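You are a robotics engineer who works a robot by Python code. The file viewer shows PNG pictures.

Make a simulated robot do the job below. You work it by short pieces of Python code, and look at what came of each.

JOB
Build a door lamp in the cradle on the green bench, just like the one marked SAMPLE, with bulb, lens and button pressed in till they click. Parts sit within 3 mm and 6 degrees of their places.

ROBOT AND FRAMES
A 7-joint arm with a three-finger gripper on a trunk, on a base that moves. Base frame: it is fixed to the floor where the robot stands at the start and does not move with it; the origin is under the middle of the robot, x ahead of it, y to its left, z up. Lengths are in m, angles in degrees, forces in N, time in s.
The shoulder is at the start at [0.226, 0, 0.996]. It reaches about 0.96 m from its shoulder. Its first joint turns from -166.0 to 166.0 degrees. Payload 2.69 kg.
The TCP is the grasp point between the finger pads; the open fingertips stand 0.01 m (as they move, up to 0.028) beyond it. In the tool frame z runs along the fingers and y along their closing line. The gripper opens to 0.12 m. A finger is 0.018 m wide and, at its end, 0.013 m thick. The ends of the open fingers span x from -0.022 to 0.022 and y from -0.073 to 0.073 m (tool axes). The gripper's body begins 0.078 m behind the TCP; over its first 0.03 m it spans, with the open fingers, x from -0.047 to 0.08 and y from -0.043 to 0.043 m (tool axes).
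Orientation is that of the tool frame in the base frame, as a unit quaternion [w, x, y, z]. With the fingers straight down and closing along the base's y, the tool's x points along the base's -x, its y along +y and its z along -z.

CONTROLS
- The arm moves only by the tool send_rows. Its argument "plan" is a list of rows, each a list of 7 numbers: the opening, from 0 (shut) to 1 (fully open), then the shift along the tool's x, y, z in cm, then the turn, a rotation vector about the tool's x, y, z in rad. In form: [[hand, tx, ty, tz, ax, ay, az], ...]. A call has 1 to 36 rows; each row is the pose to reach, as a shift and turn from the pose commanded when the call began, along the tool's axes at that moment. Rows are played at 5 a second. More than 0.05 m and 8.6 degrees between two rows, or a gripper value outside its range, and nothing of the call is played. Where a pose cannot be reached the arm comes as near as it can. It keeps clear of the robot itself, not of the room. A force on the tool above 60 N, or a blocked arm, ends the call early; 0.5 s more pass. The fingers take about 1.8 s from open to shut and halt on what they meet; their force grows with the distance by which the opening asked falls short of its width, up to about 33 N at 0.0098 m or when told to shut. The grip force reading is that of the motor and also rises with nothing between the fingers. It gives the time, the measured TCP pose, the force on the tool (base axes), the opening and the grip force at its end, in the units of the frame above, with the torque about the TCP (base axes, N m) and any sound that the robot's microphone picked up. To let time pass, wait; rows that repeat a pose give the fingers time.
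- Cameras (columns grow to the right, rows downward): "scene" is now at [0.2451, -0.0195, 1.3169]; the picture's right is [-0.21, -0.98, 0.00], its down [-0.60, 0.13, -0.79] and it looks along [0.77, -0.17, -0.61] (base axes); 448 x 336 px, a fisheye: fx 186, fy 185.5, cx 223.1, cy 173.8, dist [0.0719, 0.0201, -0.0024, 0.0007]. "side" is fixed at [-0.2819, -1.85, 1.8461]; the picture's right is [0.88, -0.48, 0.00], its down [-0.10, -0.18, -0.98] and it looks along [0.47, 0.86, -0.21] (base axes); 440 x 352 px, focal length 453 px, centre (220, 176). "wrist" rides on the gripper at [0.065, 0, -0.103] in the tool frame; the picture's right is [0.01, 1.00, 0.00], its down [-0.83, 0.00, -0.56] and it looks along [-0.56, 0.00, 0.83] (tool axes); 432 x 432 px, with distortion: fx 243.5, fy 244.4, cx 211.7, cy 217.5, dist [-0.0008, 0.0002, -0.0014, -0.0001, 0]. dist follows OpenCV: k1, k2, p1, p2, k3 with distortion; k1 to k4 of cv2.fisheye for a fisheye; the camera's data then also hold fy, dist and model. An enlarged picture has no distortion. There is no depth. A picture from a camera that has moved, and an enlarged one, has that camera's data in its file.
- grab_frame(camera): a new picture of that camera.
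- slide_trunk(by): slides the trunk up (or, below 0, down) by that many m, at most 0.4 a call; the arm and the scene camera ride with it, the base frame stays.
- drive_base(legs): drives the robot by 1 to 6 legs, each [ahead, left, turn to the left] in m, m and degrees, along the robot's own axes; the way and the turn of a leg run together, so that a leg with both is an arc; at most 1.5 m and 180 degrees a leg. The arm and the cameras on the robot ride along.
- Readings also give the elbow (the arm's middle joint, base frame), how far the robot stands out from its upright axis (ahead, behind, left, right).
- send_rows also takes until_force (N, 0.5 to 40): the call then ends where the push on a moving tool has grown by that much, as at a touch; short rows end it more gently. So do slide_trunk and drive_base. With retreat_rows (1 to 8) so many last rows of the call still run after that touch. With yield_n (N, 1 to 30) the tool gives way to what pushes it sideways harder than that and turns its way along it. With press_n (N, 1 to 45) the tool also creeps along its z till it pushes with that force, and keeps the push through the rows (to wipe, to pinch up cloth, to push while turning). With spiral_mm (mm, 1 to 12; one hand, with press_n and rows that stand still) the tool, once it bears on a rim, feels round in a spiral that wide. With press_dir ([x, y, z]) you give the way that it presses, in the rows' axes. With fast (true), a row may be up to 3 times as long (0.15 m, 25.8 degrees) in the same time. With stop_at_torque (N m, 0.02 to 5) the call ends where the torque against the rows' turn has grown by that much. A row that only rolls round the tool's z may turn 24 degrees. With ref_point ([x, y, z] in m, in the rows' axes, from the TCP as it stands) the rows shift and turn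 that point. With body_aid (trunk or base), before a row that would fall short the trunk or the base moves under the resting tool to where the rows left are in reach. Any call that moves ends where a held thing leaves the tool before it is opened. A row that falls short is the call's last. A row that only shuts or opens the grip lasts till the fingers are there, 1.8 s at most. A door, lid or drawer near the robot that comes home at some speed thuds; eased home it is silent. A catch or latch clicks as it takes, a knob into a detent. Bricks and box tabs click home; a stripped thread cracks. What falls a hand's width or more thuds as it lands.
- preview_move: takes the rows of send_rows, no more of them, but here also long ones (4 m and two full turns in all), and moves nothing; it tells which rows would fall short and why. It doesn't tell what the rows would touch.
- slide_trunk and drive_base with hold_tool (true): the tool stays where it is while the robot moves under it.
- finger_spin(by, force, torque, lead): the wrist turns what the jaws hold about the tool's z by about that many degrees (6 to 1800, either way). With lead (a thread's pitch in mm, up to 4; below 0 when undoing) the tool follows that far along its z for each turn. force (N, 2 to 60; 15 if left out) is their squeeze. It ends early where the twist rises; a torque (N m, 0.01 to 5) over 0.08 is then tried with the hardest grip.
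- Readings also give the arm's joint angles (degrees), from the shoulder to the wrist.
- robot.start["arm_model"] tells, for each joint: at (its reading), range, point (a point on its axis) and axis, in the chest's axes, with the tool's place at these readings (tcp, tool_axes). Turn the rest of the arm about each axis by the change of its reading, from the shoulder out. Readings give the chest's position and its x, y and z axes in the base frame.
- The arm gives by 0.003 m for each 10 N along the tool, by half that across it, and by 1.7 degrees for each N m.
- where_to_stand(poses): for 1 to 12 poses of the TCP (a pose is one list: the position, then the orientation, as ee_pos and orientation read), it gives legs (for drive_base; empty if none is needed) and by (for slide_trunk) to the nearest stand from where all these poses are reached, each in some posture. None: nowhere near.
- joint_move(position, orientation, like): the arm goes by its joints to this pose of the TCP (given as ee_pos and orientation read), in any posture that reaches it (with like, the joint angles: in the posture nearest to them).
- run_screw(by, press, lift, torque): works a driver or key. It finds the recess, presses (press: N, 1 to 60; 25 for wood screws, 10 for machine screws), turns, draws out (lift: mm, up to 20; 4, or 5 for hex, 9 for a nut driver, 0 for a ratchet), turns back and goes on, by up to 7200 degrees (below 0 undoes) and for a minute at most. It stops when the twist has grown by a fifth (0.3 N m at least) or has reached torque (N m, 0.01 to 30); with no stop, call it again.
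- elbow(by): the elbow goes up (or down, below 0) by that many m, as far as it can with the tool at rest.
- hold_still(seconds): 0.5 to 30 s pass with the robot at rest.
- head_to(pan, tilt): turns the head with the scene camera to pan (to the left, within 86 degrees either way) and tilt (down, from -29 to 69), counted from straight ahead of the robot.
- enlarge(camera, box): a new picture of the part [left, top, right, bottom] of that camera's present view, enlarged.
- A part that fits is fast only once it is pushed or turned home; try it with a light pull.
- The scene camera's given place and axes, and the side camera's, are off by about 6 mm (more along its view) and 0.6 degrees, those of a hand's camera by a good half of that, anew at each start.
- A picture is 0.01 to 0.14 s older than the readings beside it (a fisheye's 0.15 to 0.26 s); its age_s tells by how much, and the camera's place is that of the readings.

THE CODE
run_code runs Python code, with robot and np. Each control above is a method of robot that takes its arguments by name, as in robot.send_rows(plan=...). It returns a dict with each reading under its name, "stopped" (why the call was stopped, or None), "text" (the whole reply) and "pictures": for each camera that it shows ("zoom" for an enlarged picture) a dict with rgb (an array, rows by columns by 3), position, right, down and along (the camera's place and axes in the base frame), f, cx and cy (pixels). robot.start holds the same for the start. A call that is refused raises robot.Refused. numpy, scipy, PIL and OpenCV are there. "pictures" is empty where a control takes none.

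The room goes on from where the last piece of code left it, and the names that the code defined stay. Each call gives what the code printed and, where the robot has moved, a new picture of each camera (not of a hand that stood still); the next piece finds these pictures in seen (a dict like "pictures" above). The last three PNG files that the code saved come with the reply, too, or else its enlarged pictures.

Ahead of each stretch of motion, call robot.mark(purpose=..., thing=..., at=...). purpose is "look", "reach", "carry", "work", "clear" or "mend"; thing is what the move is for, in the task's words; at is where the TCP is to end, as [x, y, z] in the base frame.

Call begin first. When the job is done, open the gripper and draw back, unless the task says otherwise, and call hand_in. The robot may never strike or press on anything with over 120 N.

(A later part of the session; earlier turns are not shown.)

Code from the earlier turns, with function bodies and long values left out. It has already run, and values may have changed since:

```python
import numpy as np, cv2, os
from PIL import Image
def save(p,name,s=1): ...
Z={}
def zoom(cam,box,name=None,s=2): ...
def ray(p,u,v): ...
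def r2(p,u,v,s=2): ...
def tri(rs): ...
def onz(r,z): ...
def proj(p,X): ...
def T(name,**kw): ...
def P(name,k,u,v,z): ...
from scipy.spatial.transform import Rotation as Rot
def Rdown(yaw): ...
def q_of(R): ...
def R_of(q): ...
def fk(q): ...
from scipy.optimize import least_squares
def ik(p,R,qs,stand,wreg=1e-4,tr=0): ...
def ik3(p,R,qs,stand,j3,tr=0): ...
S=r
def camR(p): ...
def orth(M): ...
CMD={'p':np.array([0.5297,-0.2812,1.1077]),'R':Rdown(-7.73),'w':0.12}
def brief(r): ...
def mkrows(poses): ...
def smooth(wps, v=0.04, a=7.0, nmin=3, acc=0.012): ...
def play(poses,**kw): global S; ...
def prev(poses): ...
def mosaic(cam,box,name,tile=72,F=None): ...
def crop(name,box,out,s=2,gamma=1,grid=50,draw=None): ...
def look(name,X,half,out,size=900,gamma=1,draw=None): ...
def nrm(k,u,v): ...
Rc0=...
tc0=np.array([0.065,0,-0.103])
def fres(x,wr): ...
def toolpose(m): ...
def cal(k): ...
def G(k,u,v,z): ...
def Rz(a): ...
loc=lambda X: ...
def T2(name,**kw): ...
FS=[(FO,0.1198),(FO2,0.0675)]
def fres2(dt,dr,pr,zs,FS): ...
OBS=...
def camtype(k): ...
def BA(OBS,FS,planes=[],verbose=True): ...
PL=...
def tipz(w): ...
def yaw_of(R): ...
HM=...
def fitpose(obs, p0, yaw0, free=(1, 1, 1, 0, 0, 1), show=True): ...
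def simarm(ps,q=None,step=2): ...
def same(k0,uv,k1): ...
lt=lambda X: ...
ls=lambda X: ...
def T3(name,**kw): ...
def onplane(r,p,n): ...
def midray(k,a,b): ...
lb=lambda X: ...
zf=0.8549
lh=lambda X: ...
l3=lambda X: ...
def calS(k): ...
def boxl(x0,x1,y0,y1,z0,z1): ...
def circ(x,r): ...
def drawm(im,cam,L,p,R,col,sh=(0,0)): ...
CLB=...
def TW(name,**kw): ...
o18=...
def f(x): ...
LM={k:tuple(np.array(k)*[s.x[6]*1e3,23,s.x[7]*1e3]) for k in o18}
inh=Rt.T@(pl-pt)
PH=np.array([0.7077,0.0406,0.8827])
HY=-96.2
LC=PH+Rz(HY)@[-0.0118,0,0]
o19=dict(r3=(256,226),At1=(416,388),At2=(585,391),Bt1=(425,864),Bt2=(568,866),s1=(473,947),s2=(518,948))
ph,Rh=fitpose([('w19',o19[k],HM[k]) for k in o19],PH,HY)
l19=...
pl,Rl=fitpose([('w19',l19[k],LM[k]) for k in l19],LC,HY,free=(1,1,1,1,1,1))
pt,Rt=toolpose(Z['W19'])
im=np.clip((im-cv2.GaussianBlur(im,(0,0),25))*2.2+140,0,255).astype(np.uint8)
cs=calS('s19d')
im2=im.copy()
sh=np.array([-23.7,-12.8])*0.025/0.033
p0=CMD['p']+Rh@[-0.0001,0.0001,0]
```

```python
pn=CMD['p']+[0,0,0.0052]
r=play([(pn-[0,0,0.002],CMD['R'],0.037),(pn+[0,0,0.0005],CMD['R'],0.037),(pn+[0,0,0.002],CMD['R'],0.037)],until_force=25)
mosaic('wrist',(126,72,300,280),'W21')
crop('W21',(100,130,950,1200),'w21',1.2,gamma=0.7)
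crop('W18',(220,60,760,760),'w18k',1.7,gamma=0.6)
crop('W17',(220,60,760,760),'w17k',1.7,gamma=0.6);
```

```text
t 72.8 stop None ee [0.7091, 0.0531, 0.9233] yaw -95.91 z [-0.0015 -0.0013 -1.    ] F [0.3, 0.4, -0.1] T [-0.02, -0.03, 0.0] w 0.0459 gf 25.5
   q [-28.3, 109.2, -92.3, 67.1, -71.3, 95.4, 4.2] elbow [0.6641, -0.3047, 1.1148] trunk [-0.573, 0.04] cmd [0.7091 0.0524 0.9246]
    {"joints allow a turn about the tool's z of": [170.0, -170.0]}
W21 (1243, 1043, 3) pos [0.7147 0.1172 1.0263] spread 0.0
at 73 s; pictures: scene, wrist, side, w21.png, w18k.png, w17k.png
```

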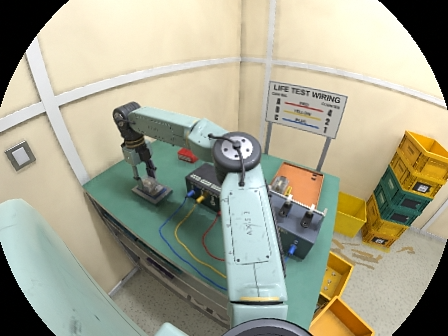

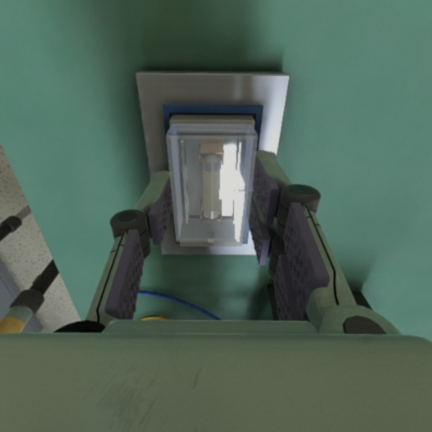

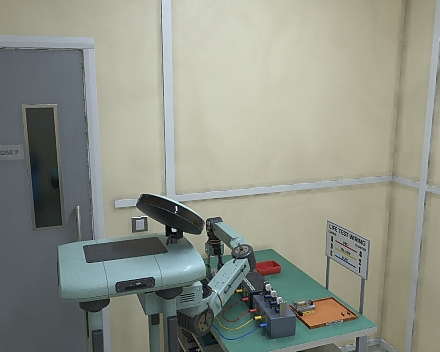

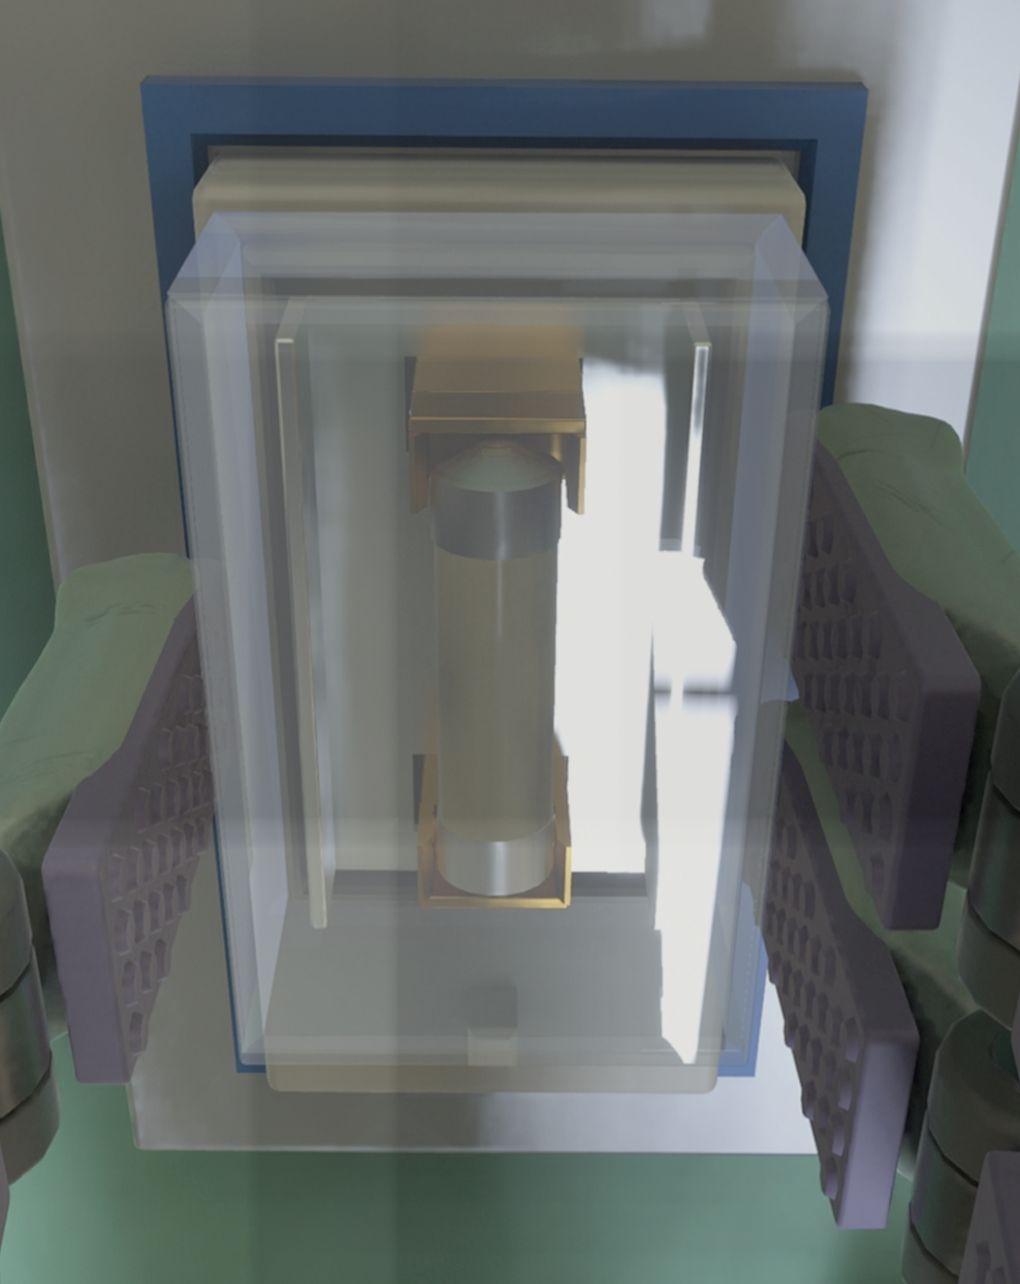

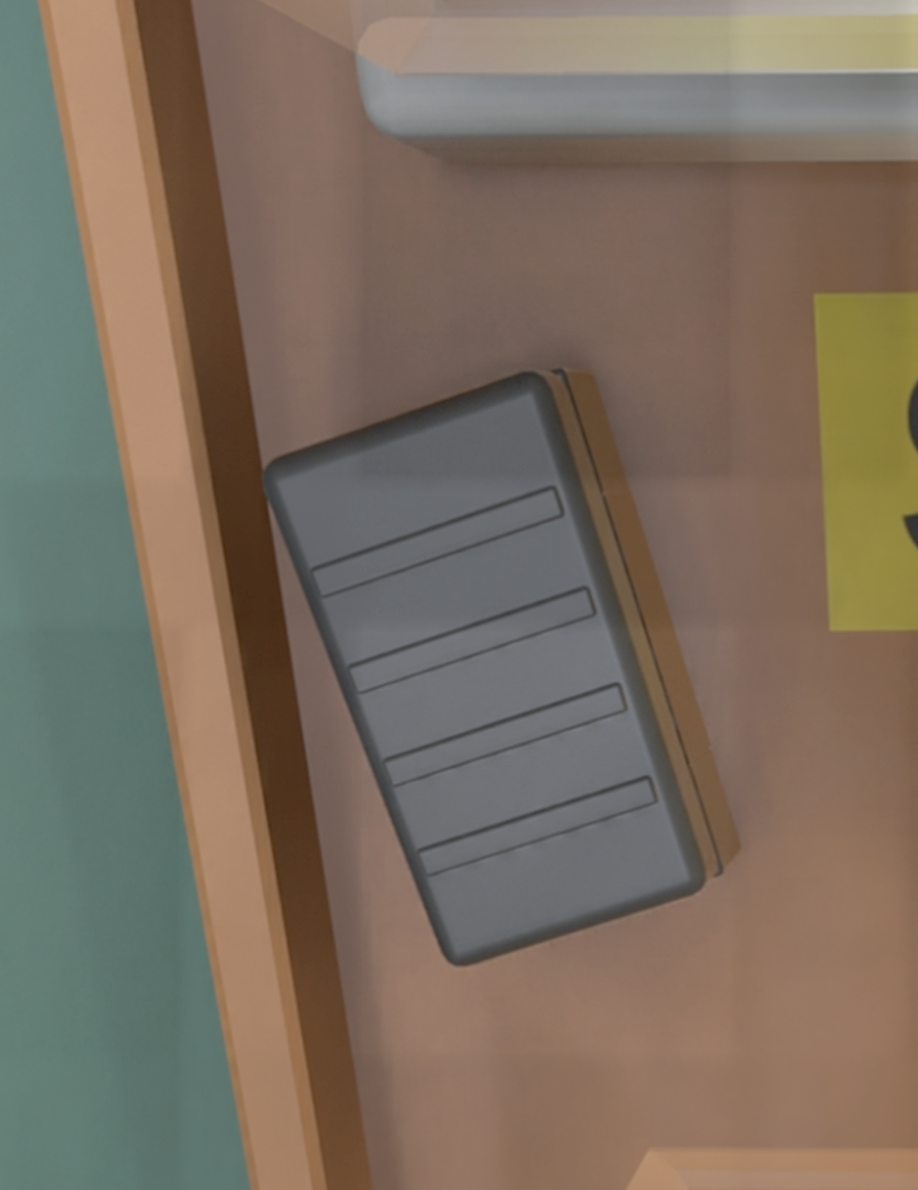

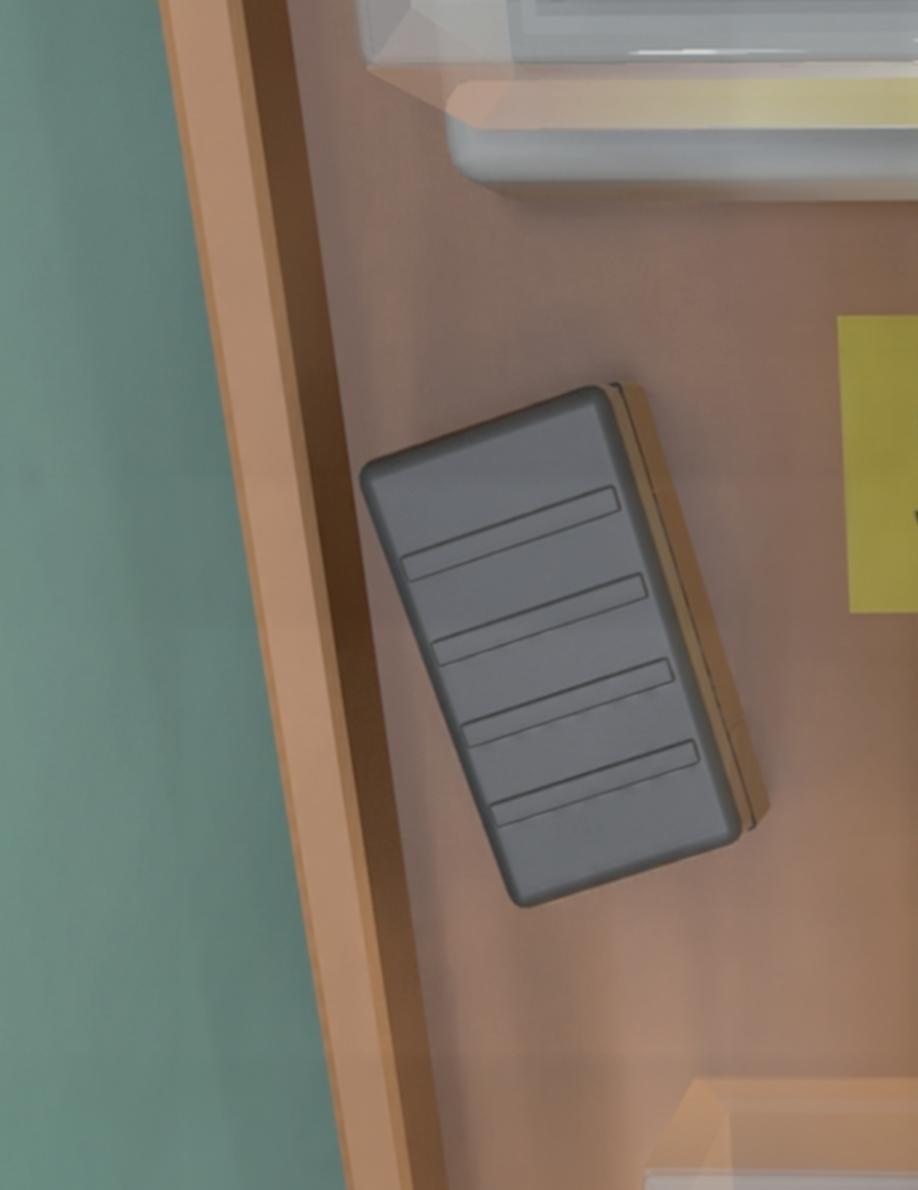

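```python
pn=CMD['p'].copy()
r=play([(pn+[0,0,0.002],CMD['R'],0.037)])
mosaic('wrist',(126,72,300,280),'W22')
crop('W22',(100,130,950,1200),'w22',1.2,gamma=0.7)
a=Z['w21']['rgb'].mean(2);b=Z['w22']['rgb'].mean(2);Image.fromarray(np.clip(128+3*(b-a),0,255).astype(np.uint8)).save('k1.png')
TW('rib1',w18k=(555,487),w17k=(613,486),w11k=(432,297));TW('rib4',w18k=(652,777),w17k=(694,740),w11k=(630,560));TW('rib1b',w18k=(313,571),w17k=(401,559),w11k=(205,427))
TW('bot1',w18k=(589,373),w17k=(640,386),w11k=(527,100));TW('bot2',w18k=(741,844),w17k=(771,806),w11k=(847,546))
TW('mid1',w18k=(563,368),w17k=(619,382),w11k=(442,152));TW('mid2',w18k=(722,873),w17k=(755,827),w11k=(778,612))
TW('lab4',w18k=(814,293),w17k=(837,316),w11b=(370,214));TW('lab3',w18k=(830,631),w17k=(850,612),w11k=(868,308))
for k,pts in(('w18k',[(449,971),(258,465),(543,366),(709,890)]),('w17k',[(516,911),(356,464),(603,382),(744,839)])):
    BT=np.array([G(k,u,v,zf+0.0135) for u,v in pts]);kc=BT.mean(0);d=BT[3]+BT[2]-BT[0]-BT[1];d2=BT[1]+BT[2]-BT[0]-BT[3];ky=np.degrees(np.arctan2(d2[1],d2[0]))-90;lk=lambda X:np.round(1000*Rz(ky).T@(X-kc),1);print('button',kc,ky,np.degrees(np.arctan2(d[1],d[0])),[lk(x) for x in BT])
print('wall foot',lk(G('w17k',288,0,zf)),lk(G('w17k',447,1189,zf)),lk(G('w11k',97,15,zf)),lk(G('w11k',523,899,zf)))
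for h in(0.008,0.009,0.010):print('wall top',h,lk(G('w17k',243,0,zf+h)),lk(G('w17k',410,1189,zf+h)),lk(G('w11k',0,90,zf+h)),lk(G('w11k',400,899,zf+h)))
print('sample',lk(G('w17k',450,182,zf+0.013)),lk(G('w17k',917,182,zf+0.013)),'foot',lk(G('w17k',530,201,zf)),'lens',lk(G('w17k',360,67,zf+0.0385)))
```

```text
t 73.5 stop None ee [0.7102, 0.0522, 0.9246] yaw -96.00 z [-0.0028  0.0001 -1.    ] F [-0.1, -0.5, -0.8] T [0.04, 0.0, 0.02] w 0.0459 gf 25.9
   q [-28.3, 109.3, -92.1, 67.0, -71.1, 95.6, 4.1] elbow [0.6629, -0.3038, 1.1151] trunk [-0.573, 0.04] cmd [0.7091 0.0524 0.9266]
    {"joints allow a turn about the tool's z of": [170.0, -170.0]}
W22 (1243, 1043, 3) pos [0.7151 0.1168 1.0284] spread 0.0
rib1 [ 0.8786 -0.423   0.8688] [0.41 0.53 0.16]
rib4 [ 0.8804 -0.435   0.8689] [0.47 0.56 0.13]
rib1b [ 0.8668 -0.4247  0.8691] [0.44 0.54 0.14]
bot1 [ 0.8789 -0.4185  0.8538] [0.39 0.49 0.13]
bot2 [ 0.8822 -0.44    0.8542] [0.39 0.48 0.14]
mid1 [ 0.8792 -0.4185  0.8631] [0.38 0.56 0.24]
mid2 [ 0.8821 -0.4402  0.8629] [0.46 0.49 0.04]
lab4 [ 0.8906 -0.4169  0.8542] [0.38 0.54 0.21]
lab3 [ 0.8888 -0.4308  0.8543] [0.45 0.53 0.09]
button [ 0.8741 -0.4306  0.8684] 7.618698627820777 7.721199293122724 [array([ -6.9, -11. ,   0. ]), array([-6.9, 11. ,  0. ]), array([ 6.9, 11. ,  0. ]), array([  6.9, -11. ,   0. ])]
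button [ 0.8734 -0.4299  0.8684] 7.531900333938054 7.3836219019605105 [array([ -6.9, -11. ,   0. ]), array([-6.9, 11. ,  0. ]), array([ 6.9, 10.9,  0. ]), array([  6.9, -10.9,   0. ])]
wall foot [ -5.   31.4 -13.5] [-20.7 -26.4 -13.5] [ -6.7  21.1 -13.5] [-17.6 -18.6 -13.5]
wall top 0.008 [-5.6 30.6 -5.5] [-20.5 -24.5  -5.5] [-7.6 20.  -5.5] [-17.4 -14.9  -5.5]
wall top 0.009 [-5.3 30.5 -4.5] [-20.2 -24.3  -4.5] [-7.  19.9 -4.5] [-16.7 -14.7  -4.5]
wall top 0.01 [-5.1 30.3 -3.5] [-19.9 -24.1  -3.5] [-6.3 19.8 -3.5] [-16.  -14.6  -3.5]
sample [ 2.4 20.6 -0.5] [24.8 14.5 -0.5] foot [  4.   20.3 -13.5] lens [ 4.6 22.  25. ]
at 74 s; pictures: scene, wrist, side, w22.png, k1.png
```

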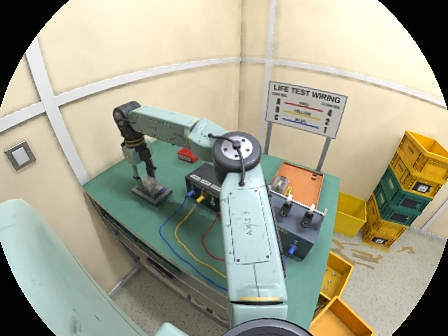

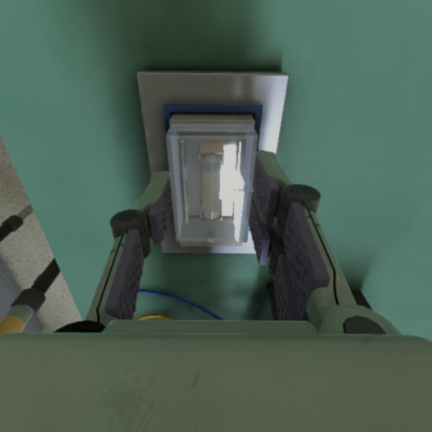

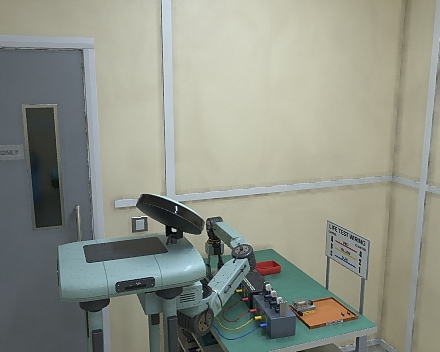

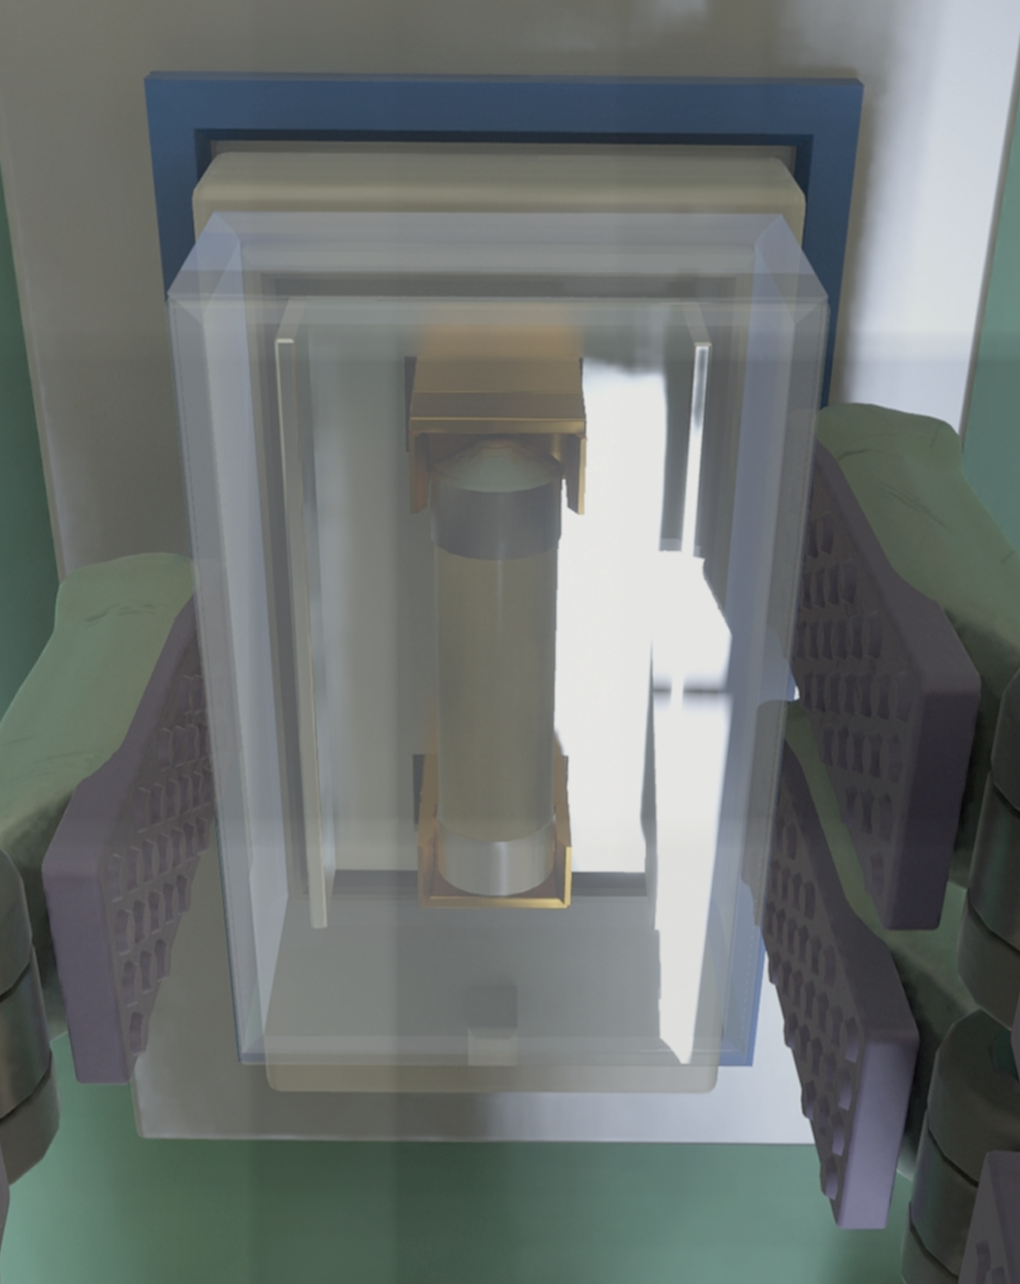

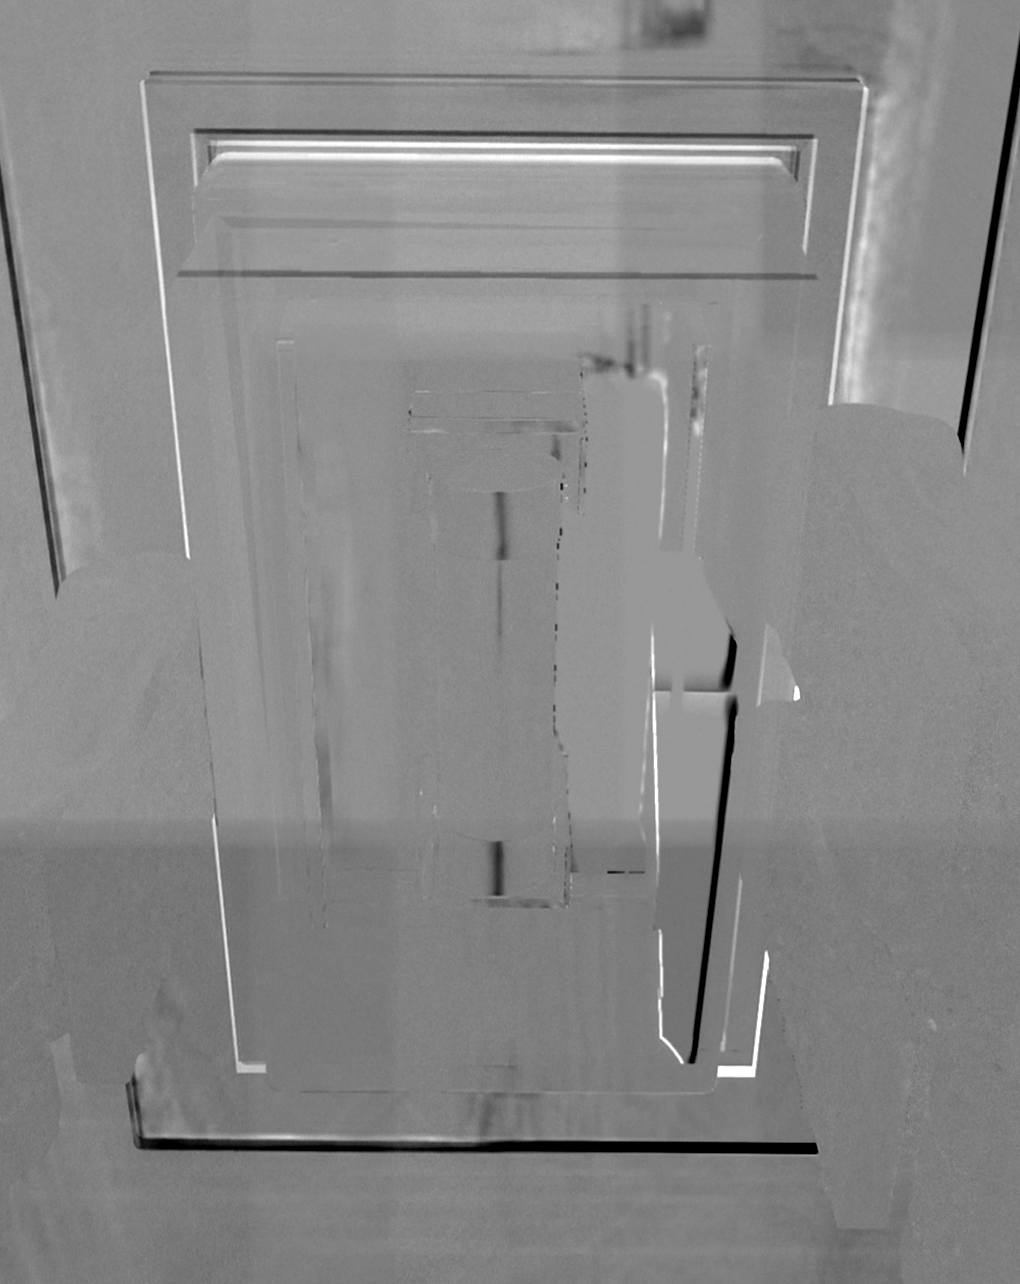

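```python
play([(CMD['p']-[0,0,0.0026],CMD['R'],0.037)])
robot.mark(purpose='clear',thing='lens',at=list(CMD['p']))
play([(CMD['p'],CMD['R'],0.057)])
kc=np.array([0.8740,-0.4303,zf]);ky=7.6;KY=ky-180
g=kc+Rz(ky)@[-0.0105,0,0];g[2]=zf+0.0105+0.028
ps=smooth([(CMD['p']+[0,0,0.04],CMD['R'],0.057),((0.735,0.0,1.015),Rdown(-103),0.052),((0.835,-0.2,1.045),Rdown(-138),0.036),((g[0]+0.004,g[1]+0.05,1.015),Rdown(KY+6),0.029),((g[0],g[1],0.96),Rdown(KY),0.029),((g[0],g[1],0.903),Rdown(KY),0.029)],acc=0.01)
simarm(ps,step=3)
if S['gripper_width']>0.053 and prev(ps):
    robot.mark(purpose='reach',thing='button',at=list(g))
    play(ps)
    mosaic('wrist',(72,0,360,300),'W23')
    crop('W23',(0,0,1730,1800),'w23a',0.6,gamma=0.8)
    crop('W23',(580,680,1180,1380),'w23',1.6,gamma=0.6)
    mosaic('scene',(132,168,172,208),'S23',tile=40)
    look('S23',(0.713,0.045,0.878),0.065,'s23c');
```

```text
t 74.1 stop None ee [0.71, 0.0531, 0.9232] yaw -96.00 z [-0.0013  0.0015 -1.    ] F [0.0, 0.6, -0.4] T [-0.06, -0.02, -0.03] w 0.0459 gf 25.7
   q [-28.3, 109.2, -92.2, 67.1, -71.2, 95.4, 4.2] elbow [0.6673, -0.3047, 1.1107] trunk [-0.573, 0.04] cmd [0.7091 0.0524 0.924 ]
    {"joints allow a turn about the tool's z of": [170.0, -170.0]}
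t 74.6 stop None ee [0.71, 0.053, 0.9232] yaw -96.00 z [-0.0015 -0.0013 -1.    ] F [0.0, 0.0, 0.2] T [-0.01, 0.0, -0.01] w 0.0572 gf 0.1
   q [-28.3, 109.2, -92.2, 67.0, -71.2, 95.5, 4.2] elbow [0.6673, -0.3047, 1.1107] trunk [-0.573, 0.04] cmd [0.7091 0.0524 0.924 ]
    {'mean force': [0.09, 0.34, -0.16], "joints allow a turn about the tool's z of": [170.0, -170.0]}
[0.709 0.052 0.931] -96 [-29. 110. -92.  66. -71.  96.   4.] 0.0 [ 0.663 -0.303  1.117]
[0.721 0.029 0.999] -99 [-27. 115. -89.  63. -68. 102.   4.] 0.0 [ 0.656 -0.316  1.148]
[ 0.773 -0.067  1.032] -114 [-12. 119. -85.  70. -64. 103.  12.] 0.0 [ 0.671 -0.401  1.171]
[ 0.825 -0.17   1.044] -133 [  3. 120. -84.  74. -62. 103.  21.] 0.0 [ 0.668 -0.481  1.182]
[ 0.854 -0.281  1.039] -151 [ 19. 121. -82.  81. -60. 101.  30.] 0.0 [ 0.648 -0.564  1.185]
[ 0.867 -0.392  1.01 ] -168 [ 34. 120. -82.  87. -61.  98.  37.] 0.0 [ 0.613 -0.64   1.178]
[ 0.864 -0.432  0.926] -172 [ 41. 114. -87.  97. -66.  90.  41.] 0.0 [ 0.601 -0.68   1.145]
[ 0.864 -0.432  0.903] -172 [ 41. 113. -88.  98. -67.  88.  42.] 0.0 [ 0.604 -0.683  1.136]
21 every row is in reach
t 79.4 stop None ee [0.864, -0.4317, 0.9017] yaw -172.32 z [-0.0001  0.002  -1.    ] F [0.5, 0.4, -0.8] T [0.01, 0.0, -0.02] w 0.0296 gf 0.1
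   q [40.8, 107.2, -84.0, 98.1, -72.0, 93.1, 43.4] elbow [0.6109, -0.6883, 1.1075] trunk [-0.573, 0.04] cmd [ 0.8636 -0.4317  0.903 ]
    {"joints allow a turn about the tool's z of": [130.0, -210.0]}
W23 (1792, 1728, 3) pos [ 0.9274 -0.4206  1.0059] spread 0.0
S23 (448, 448, 3) pos [ 0.3722 -0.4095  1.3165] spread 0.0
at 79 s; pictures: scene, wrist, side, w23a.png, w23.png, s23c.png
```

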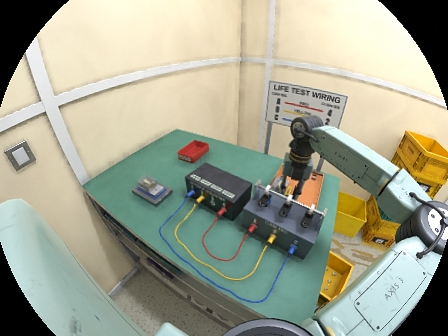

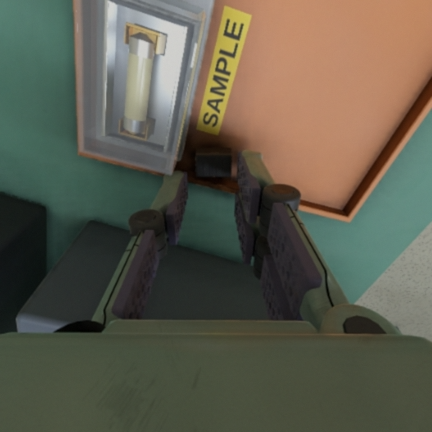

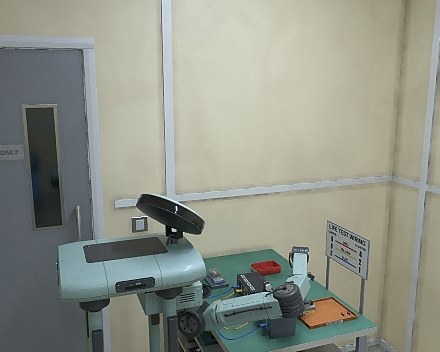

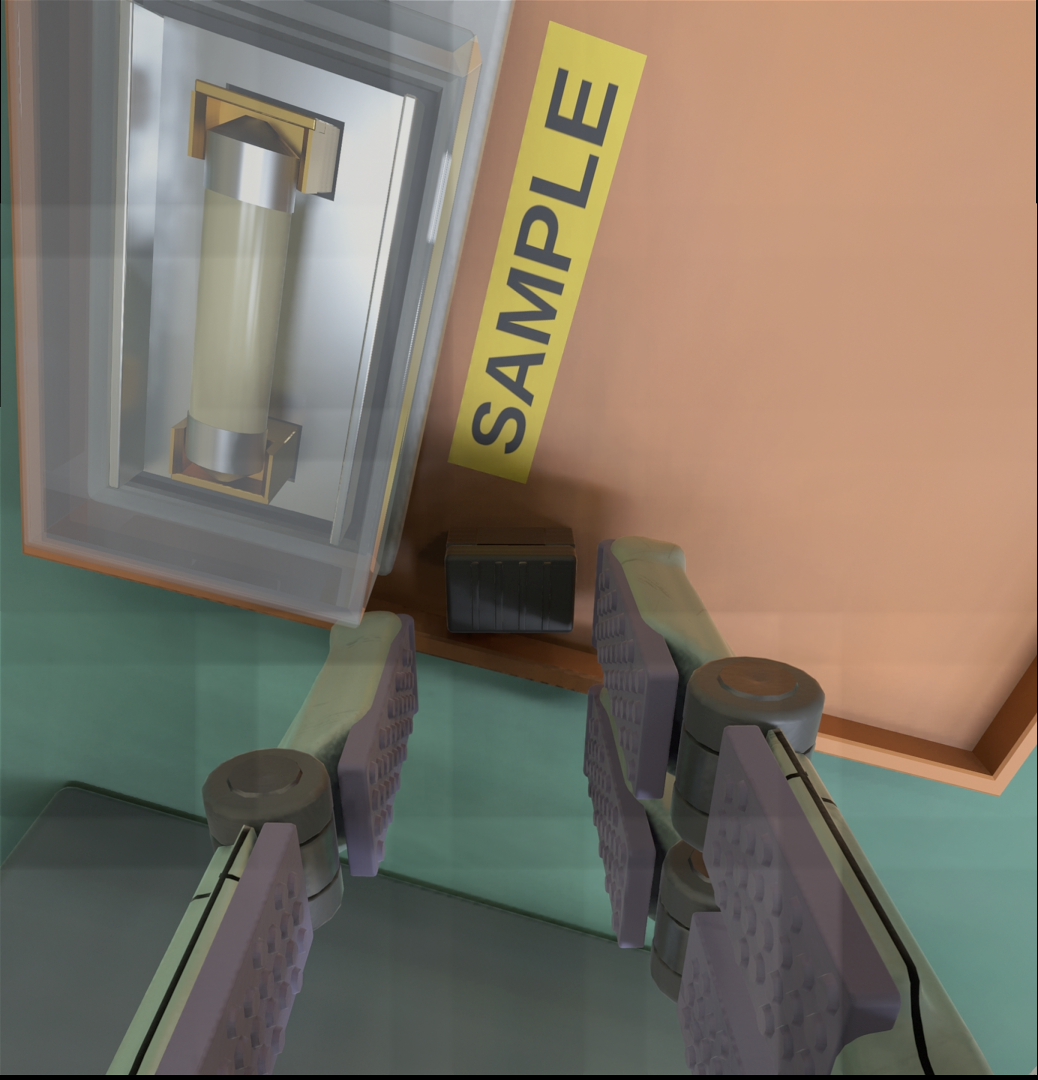

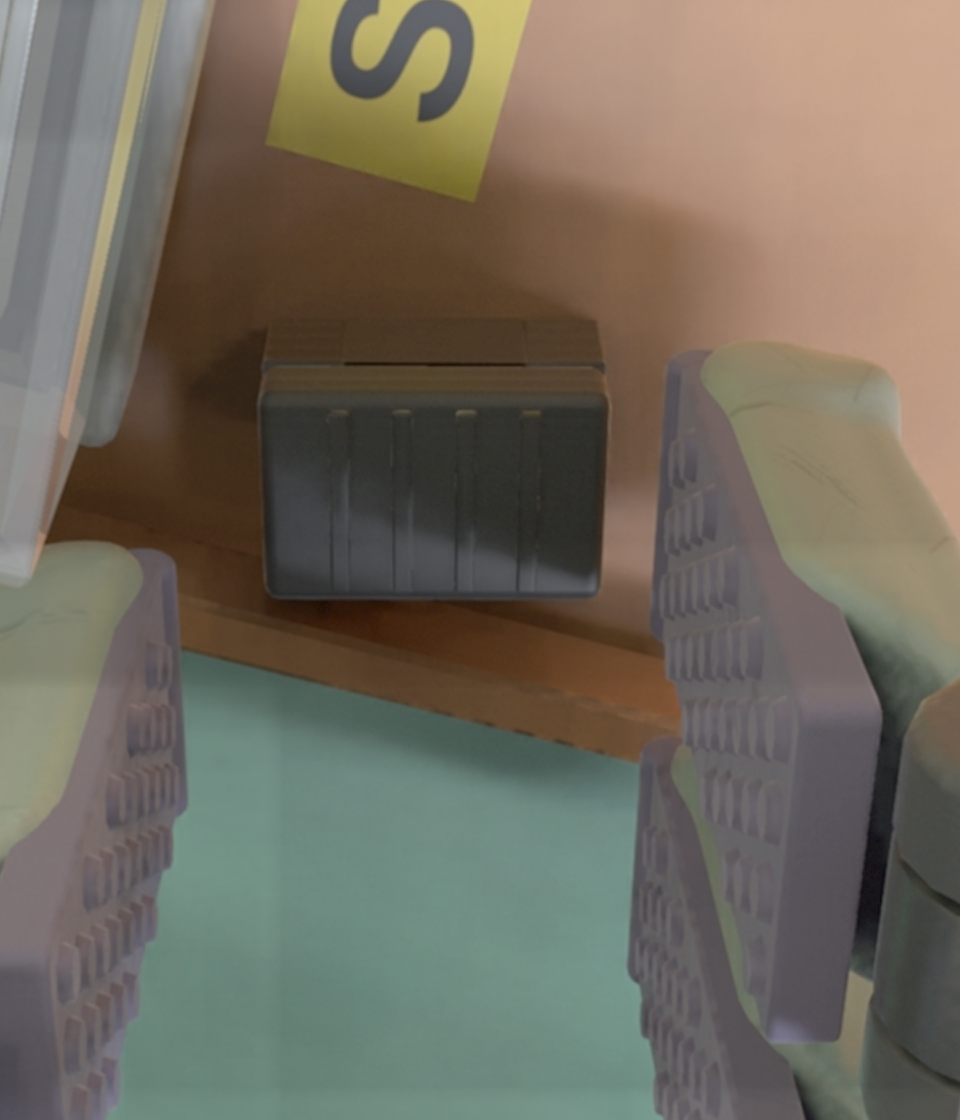

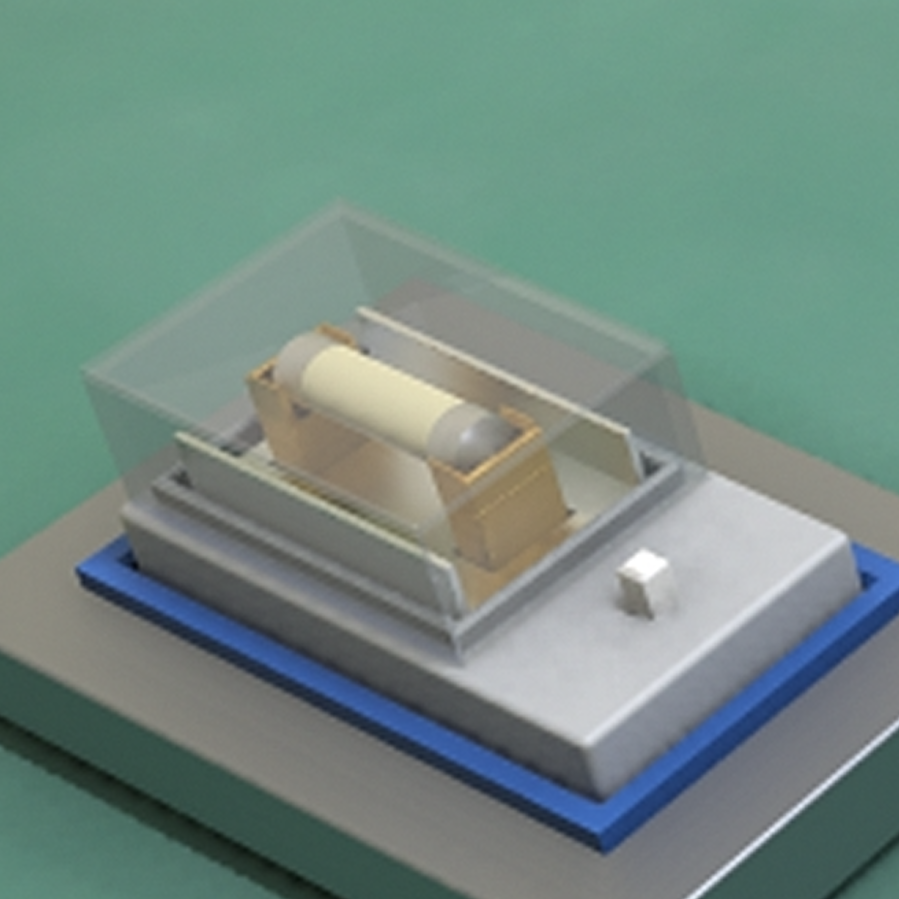

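```python
OBS['lab1'].update(w23a=(647,56),w18a=(838,255.5));OBS['lab2'].update(w23a=(549.5,20),w18a=(859,136));OBS['lab3'].update(w23=(474,202),w18k=(830,631),w17k=(850,612));OBS['lab4'].update(w23=(265,144),w18k=(814,293),w17k=(837,316))
OBS['kb1']=dict(w18k=(589,373),w17k=(640,386),w11k=(527,100),w23=(269,322));OBS['kb2']=dict(w18k=(741,844),w17k=(771,806),w11k=(847,546),w23=(596,321))
OBS['km1']=dict(w18k=(563,368),w17k=(619,382),w11k=(442,152),w23=(261,364));OBS['km2']=dict(w18k=(722,873),w17k=(755,827),w11k=(778,612),w23=(605,364))
OBS['kr1']=dict(w18k=(555,487),w17k=(613,486),w11k=(432,297),w23=(329,412));OBS['kr4']=dict(w18k=(652,777),w17k=(694,740),w11k=(630,560),w23=(520,412))
B=BA(OBS,FS,PL,verbose=False)
key=[v for v in B['cams'] if v[0]=='wrist' and abs(v[1]-0.927)<1e-3][0];Cc,Rcam=B['cams'][key]
Rt=Rcam@(Rot.from_rotvec(B['x'][3:6]).as_matrix()@Rc0).T;pt=Cc-Rt@(tc0+B['x'][:3]);yt=yaw_of(Rt);print(pt,yt,toolpose(Z['W23'])[0])
for k in('lab3','lab4','kb1','kb2','km1','km2','kr1','kr4'):print(k,B['X'][k],lt(B['X'][k]))
print('c1',B['X']['c1'],B['X']['pnl'])
zfl=toolpose(Z['W23'])[0][2]+(B['X']['kb1'][2]+B['X']['kb2'][2])/2-pt[2]
pt=toolpose(Z['W23'])[0]
f1=G('w23a',972,749,zfl);f2=G('w23',660,657,zfl);f3=G('w23',480,609,zfl);n=np.cross(f1-f3,[0,0,1]);n/=np.linalg.norm(n);print('foot',lt(f1),lt(f2),lt(f3))
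print('wall top h',[1000*(onplane(ray(cal(k),u,v),f1,n)[2]-zfl) for k,u,v in(('w23a',993,774),('w23',640,724),('w23',480,681))])
print('tip',[1000*Rt.T@(onplane(ray(cal('w23'),u,v),pt+Rt@[x,0,0],Rt[:,0])-pt) for u,v,x in((173,554,0.009),(188,808,-0.009),(670,356,0.022))])
```

```text
wrist [ 2.7538  0.1534 -5.4897] [0.2492 0.1717 0.0481] sd [0.2237 0.1694 0.2984] [0.0581 0.0735 0.0502]
fing [45.9649  1.7497  8.8959 12.9547  0.1824] [25.8194]
scene [-5.4707 -4.3232 -6.9231] [0.3101 0.1467 0.2433] side [-2.6424 -0.7004 -6.2257] [ 0.22   -0.1476  0.006 ] rms 0.5754710076533432
['s2c', 'sceneT2'] [0.0893 0.0144 0.05  ] [ 0.0132  0.0005 -0.0362]
['sceneC', 'sceneT'] [-0.0833  0.0583 -0.0287] [-0.0108  0.0044  0.0328]
['sideA', 'sideB'] [-0.0153 -0.0106  0.0059] [ 0.002  -0.0007  0.0014]
['w11a', 'w11k'] [0.1785 0.1101 0.3882] [0.0064 0.005  0.0127]
['w17k'] [ 0.7386 -0.3439 -0.2194] [-0.007  -0.0042 -0.0075]
['w18a', 'w18k'] [-0.0153  0.2392 -0.1362] [-0.0105 -0.0015 -0.028 ]
['w1h', 'w1l'] [-0.4002 -0.129   0.1788] [-0.0182  0.0127  0.031 ]
['w23', 'w23a'] [-0.4024 -0.5231 -0.389 ] [0.0006 0.0092 0.0066]
['w2h', 'w2s'] [-0.5911  0.5618  0.1319] [ 0.0355  0.0199 -0.0167]
['w3'] [ 0.1961  0.4495 -0.0509] [ 0.0017 -0.0012  0.0054]
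['w4'] [0.2741 0.075  0.1336] [ 0.0078 -0.0068  0.0192]
['w7', 'w7a'] [ 0.1933 -0.2291 -0.0232] [-0.0021 -0.0048 -0.0181]
['wrig'] [-0.043  -0.0074 -0.0553] [ 0.0008  0.0061 -0.0014]
['wristC'] [-0.1021 -0.2076  0.0107] [-0.0117  0.0039 -0.0423]
[ 0.8631 -0.4307  0.9021] -172.38817394252894 [ 0.8635 -0.4302  0.9025]
lab3 [ 0.8893 -0.4308  0.8553] [-25.9   3.5 -46.8]
lab4 [ 0.8911 -0.4169  0.8553] [-29.5 -10.  -46.8]
kb1 [ 0.8795 -0.4185  0.855 ] [-17.9 -10.  -47.1]
kb2 [ 0.8827 -0.44    0.8554] [-18.2  11.8 -46.8]
km1 [ 0.8798 -0.4186  0.8643] [-18.1  -9.9 -37.8]
km2 [ 0.8826 -0.4401  0.864 ] [-18.1  11.9 -38.1]
kr1 [ 0.8793 -0.423   0.8699] [-17.   -5.5 -32.2]
kr4 [ 0.881  -0.4349  0.8701] [-17.1   6.5 -32.1]
c1 [ 1.0585 -0.447   0.8689] [0.6704 0.1148 0.8685]
foot [ 27.5  97.1 -46.9] [  6.5  17.7 -46.9] [  2.8   4.5 -46.9]
wall top h [np.float64(9.422062608974159), np.float64(12.2766056045287), np.float64(11.804238651599963)]
tip [array([  9.    , -15.1543,  28.7014]), array([ -9.    , -15.0635,  28.2844]), array([22.    , 15.1627, 28.1742])]
at 79 s; pictures: none, as the robot has not moved
```

```python
def dw(im,sub):
    c=cal(sub);dirv=(f1-f3)/np.linalg.norm(f1-f3)
    for h,col in((0,(255,0,0)),(0.010,(0,0,255))):
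        for t in np.arange(-0.03,0.1,0.005):
            uv=proj(c,f3+dirv*t+[0,0,h]);cv2.circle(im,(int(round(uv[0])),int(round(uv[1]))),2,col,-1)
crop('W23',(680,1000,1020,1180),'k1',3.5,gamma=0.45,draw=dw);crop('W23',(1350,1130,1728,1350),'k2',3.2,gamma=0.7,draw=dw);
```

```text
at 79 s; pictures: k1.png, k2.png
```

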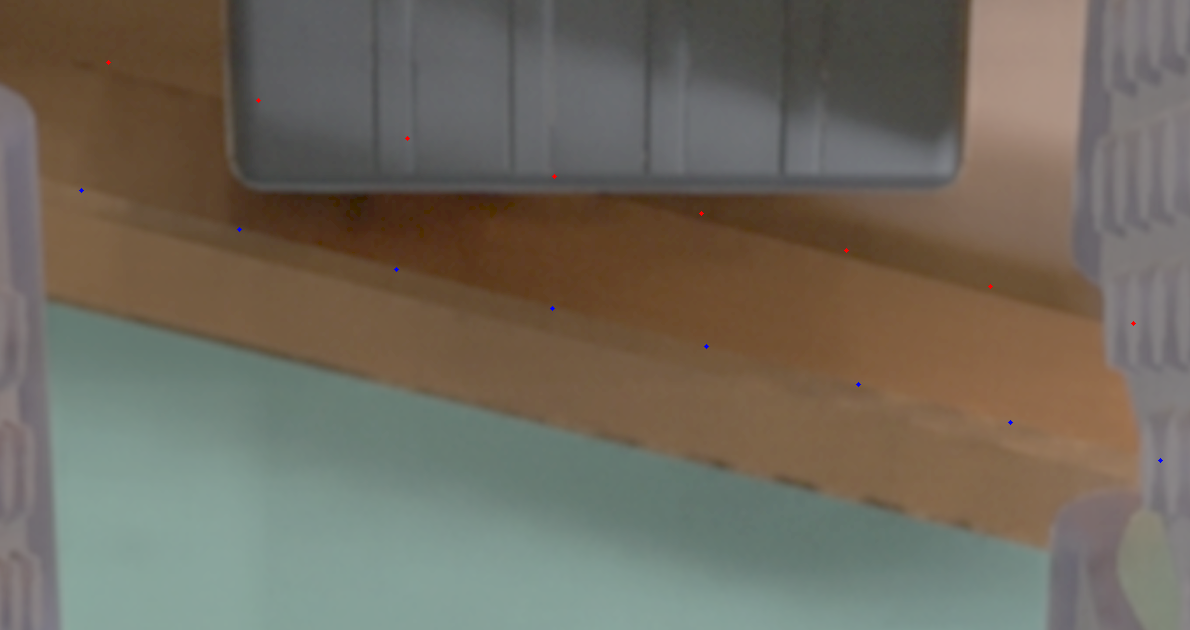

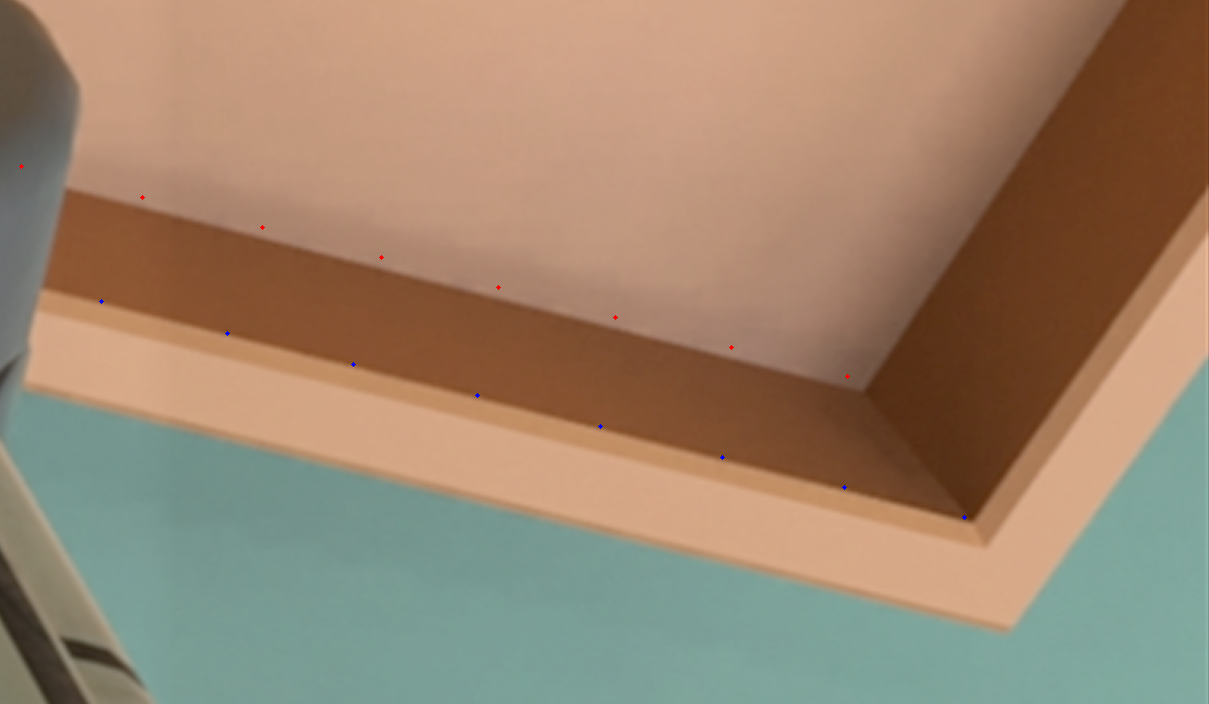

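```python
tgt=CMD['p']+Rz(yt)@[-0.0006,0.0009,-0.0082]
r=play([(tgt+[0,0,d],Rdown(KY+0.3),0.029) for d in(0.0055,0.003,0.001,0)],until_force=4)
mosaic('wrist',(144,80,284,220),'W24')
KM=dict(kb1=(-7,-11,0),kb2=(-7,11,0),km1=(-7,-11,9),km2=(-7,11,9))
crop('W24',(148,200,748,840),'w24',1.6,gamma=0.6);
```

```text
t 80.4 stop None ee [0.8661, -0.4325, 0.895] yaw -172.32 z [-0.0001  0.002  -1.    ] F [0.4, 0.2, 3.7] T [-0.04, 0.0, 0.02] w 0.0296 gf 0.0
   q [40.9, 106.7, -84.6, 98.5, -72.6, 92.5, 43.4] elbow [0.6118, -0.691, 1.1004] trunk [-0.573, 0.04] cmd [ 0.8643 -0.4325  0.8948]
    {"joints allow a turn about the tool's z of": [130.0, -210.0]}
W24 (837, 840, 3) pos [ 0.9285 -0.4236  0.9971] spread 0.0
at 80 s; pictures: scene, wrist, side, w24.png
```

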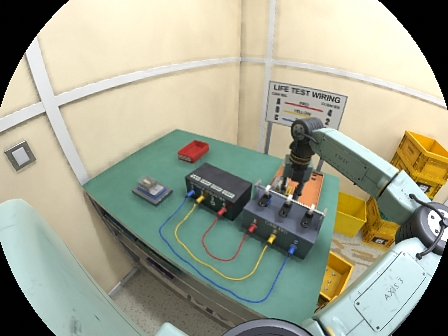

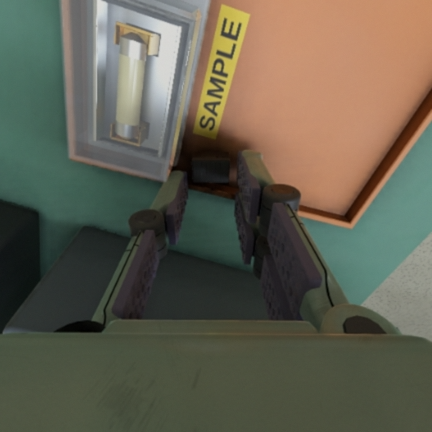

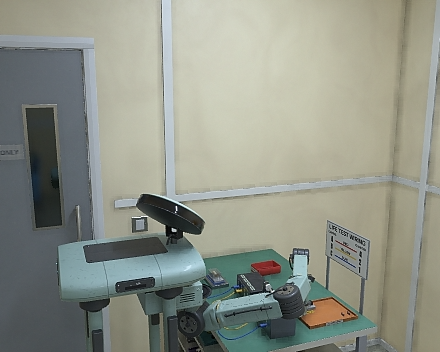

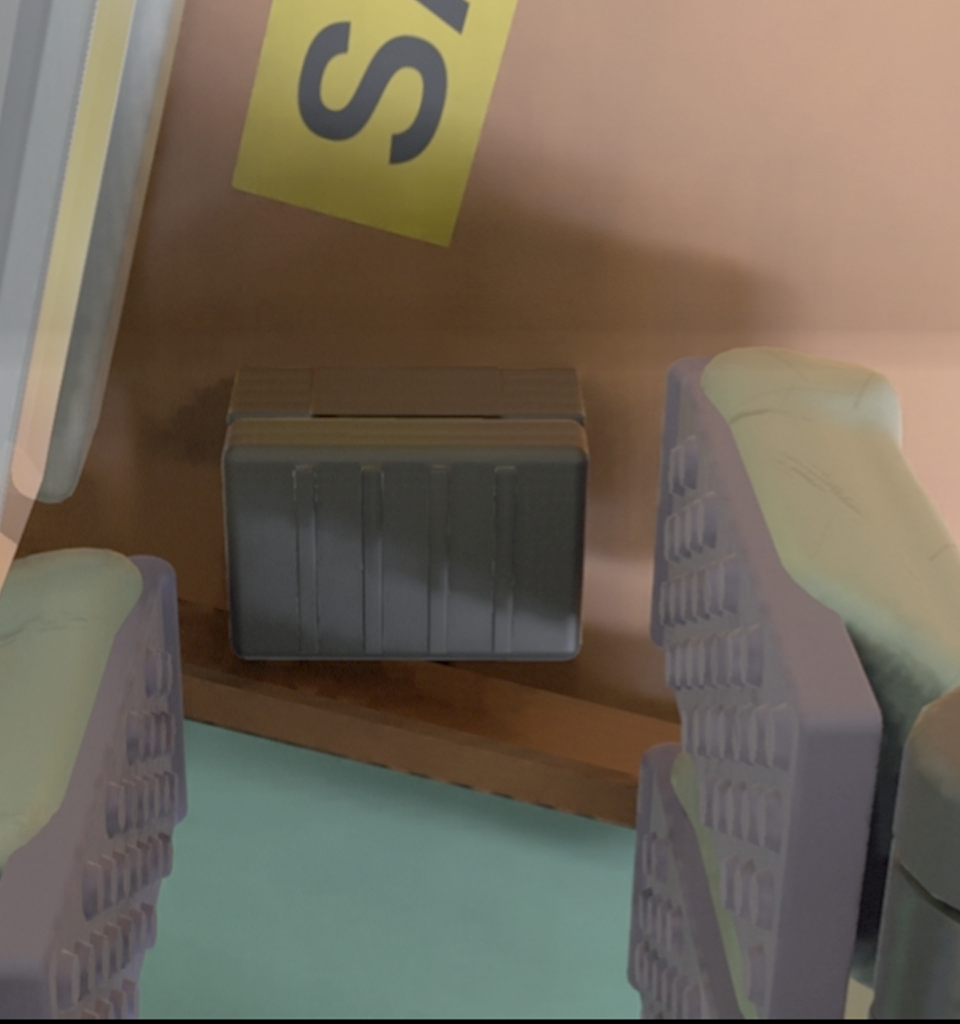

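```python
KM.update(kr1=(-6,-6.5,14.8),kr4=(-6,5.5,14.8))
def worldfit(k,obs):
    # tool pose from known world points
    pt,Rt=toolpose(Z[k]);c=cal(k)
    s=least_squares(lambda x:np.concatenate([proj(c,B['X'][n]-x)-uv for n,uv in obs.items()]),np.zeros(3),x_scale=1e-3);print('rms',np.std(s.fun));return pt+s.x,Rt
pt,Rt=worldfit('w24',dict(lab3=(450,247),lab4=(232,186),kb1=(237,369),kb2=(579,370),km1=(227,416),km2=(585,418),kr1=(294,467),kr4=(494,468)));yt=yaw_of(Rt);print(pt,yt)
for k in('kb1','kb2','kr1'):print(k,lt(B['X'][k]))
```

```text
rms 1.7860351441997866
[ 0.8635 -0.4324  0.8941] -172.33430222945935
kb1 [-17.8 -11.6 -39.1]
kb2 [-18.1  10.1 -38.7]
kr1 [-16.9  -7.1 -24.1]
at 80 s; pictures: none, as the robot has not moved
```

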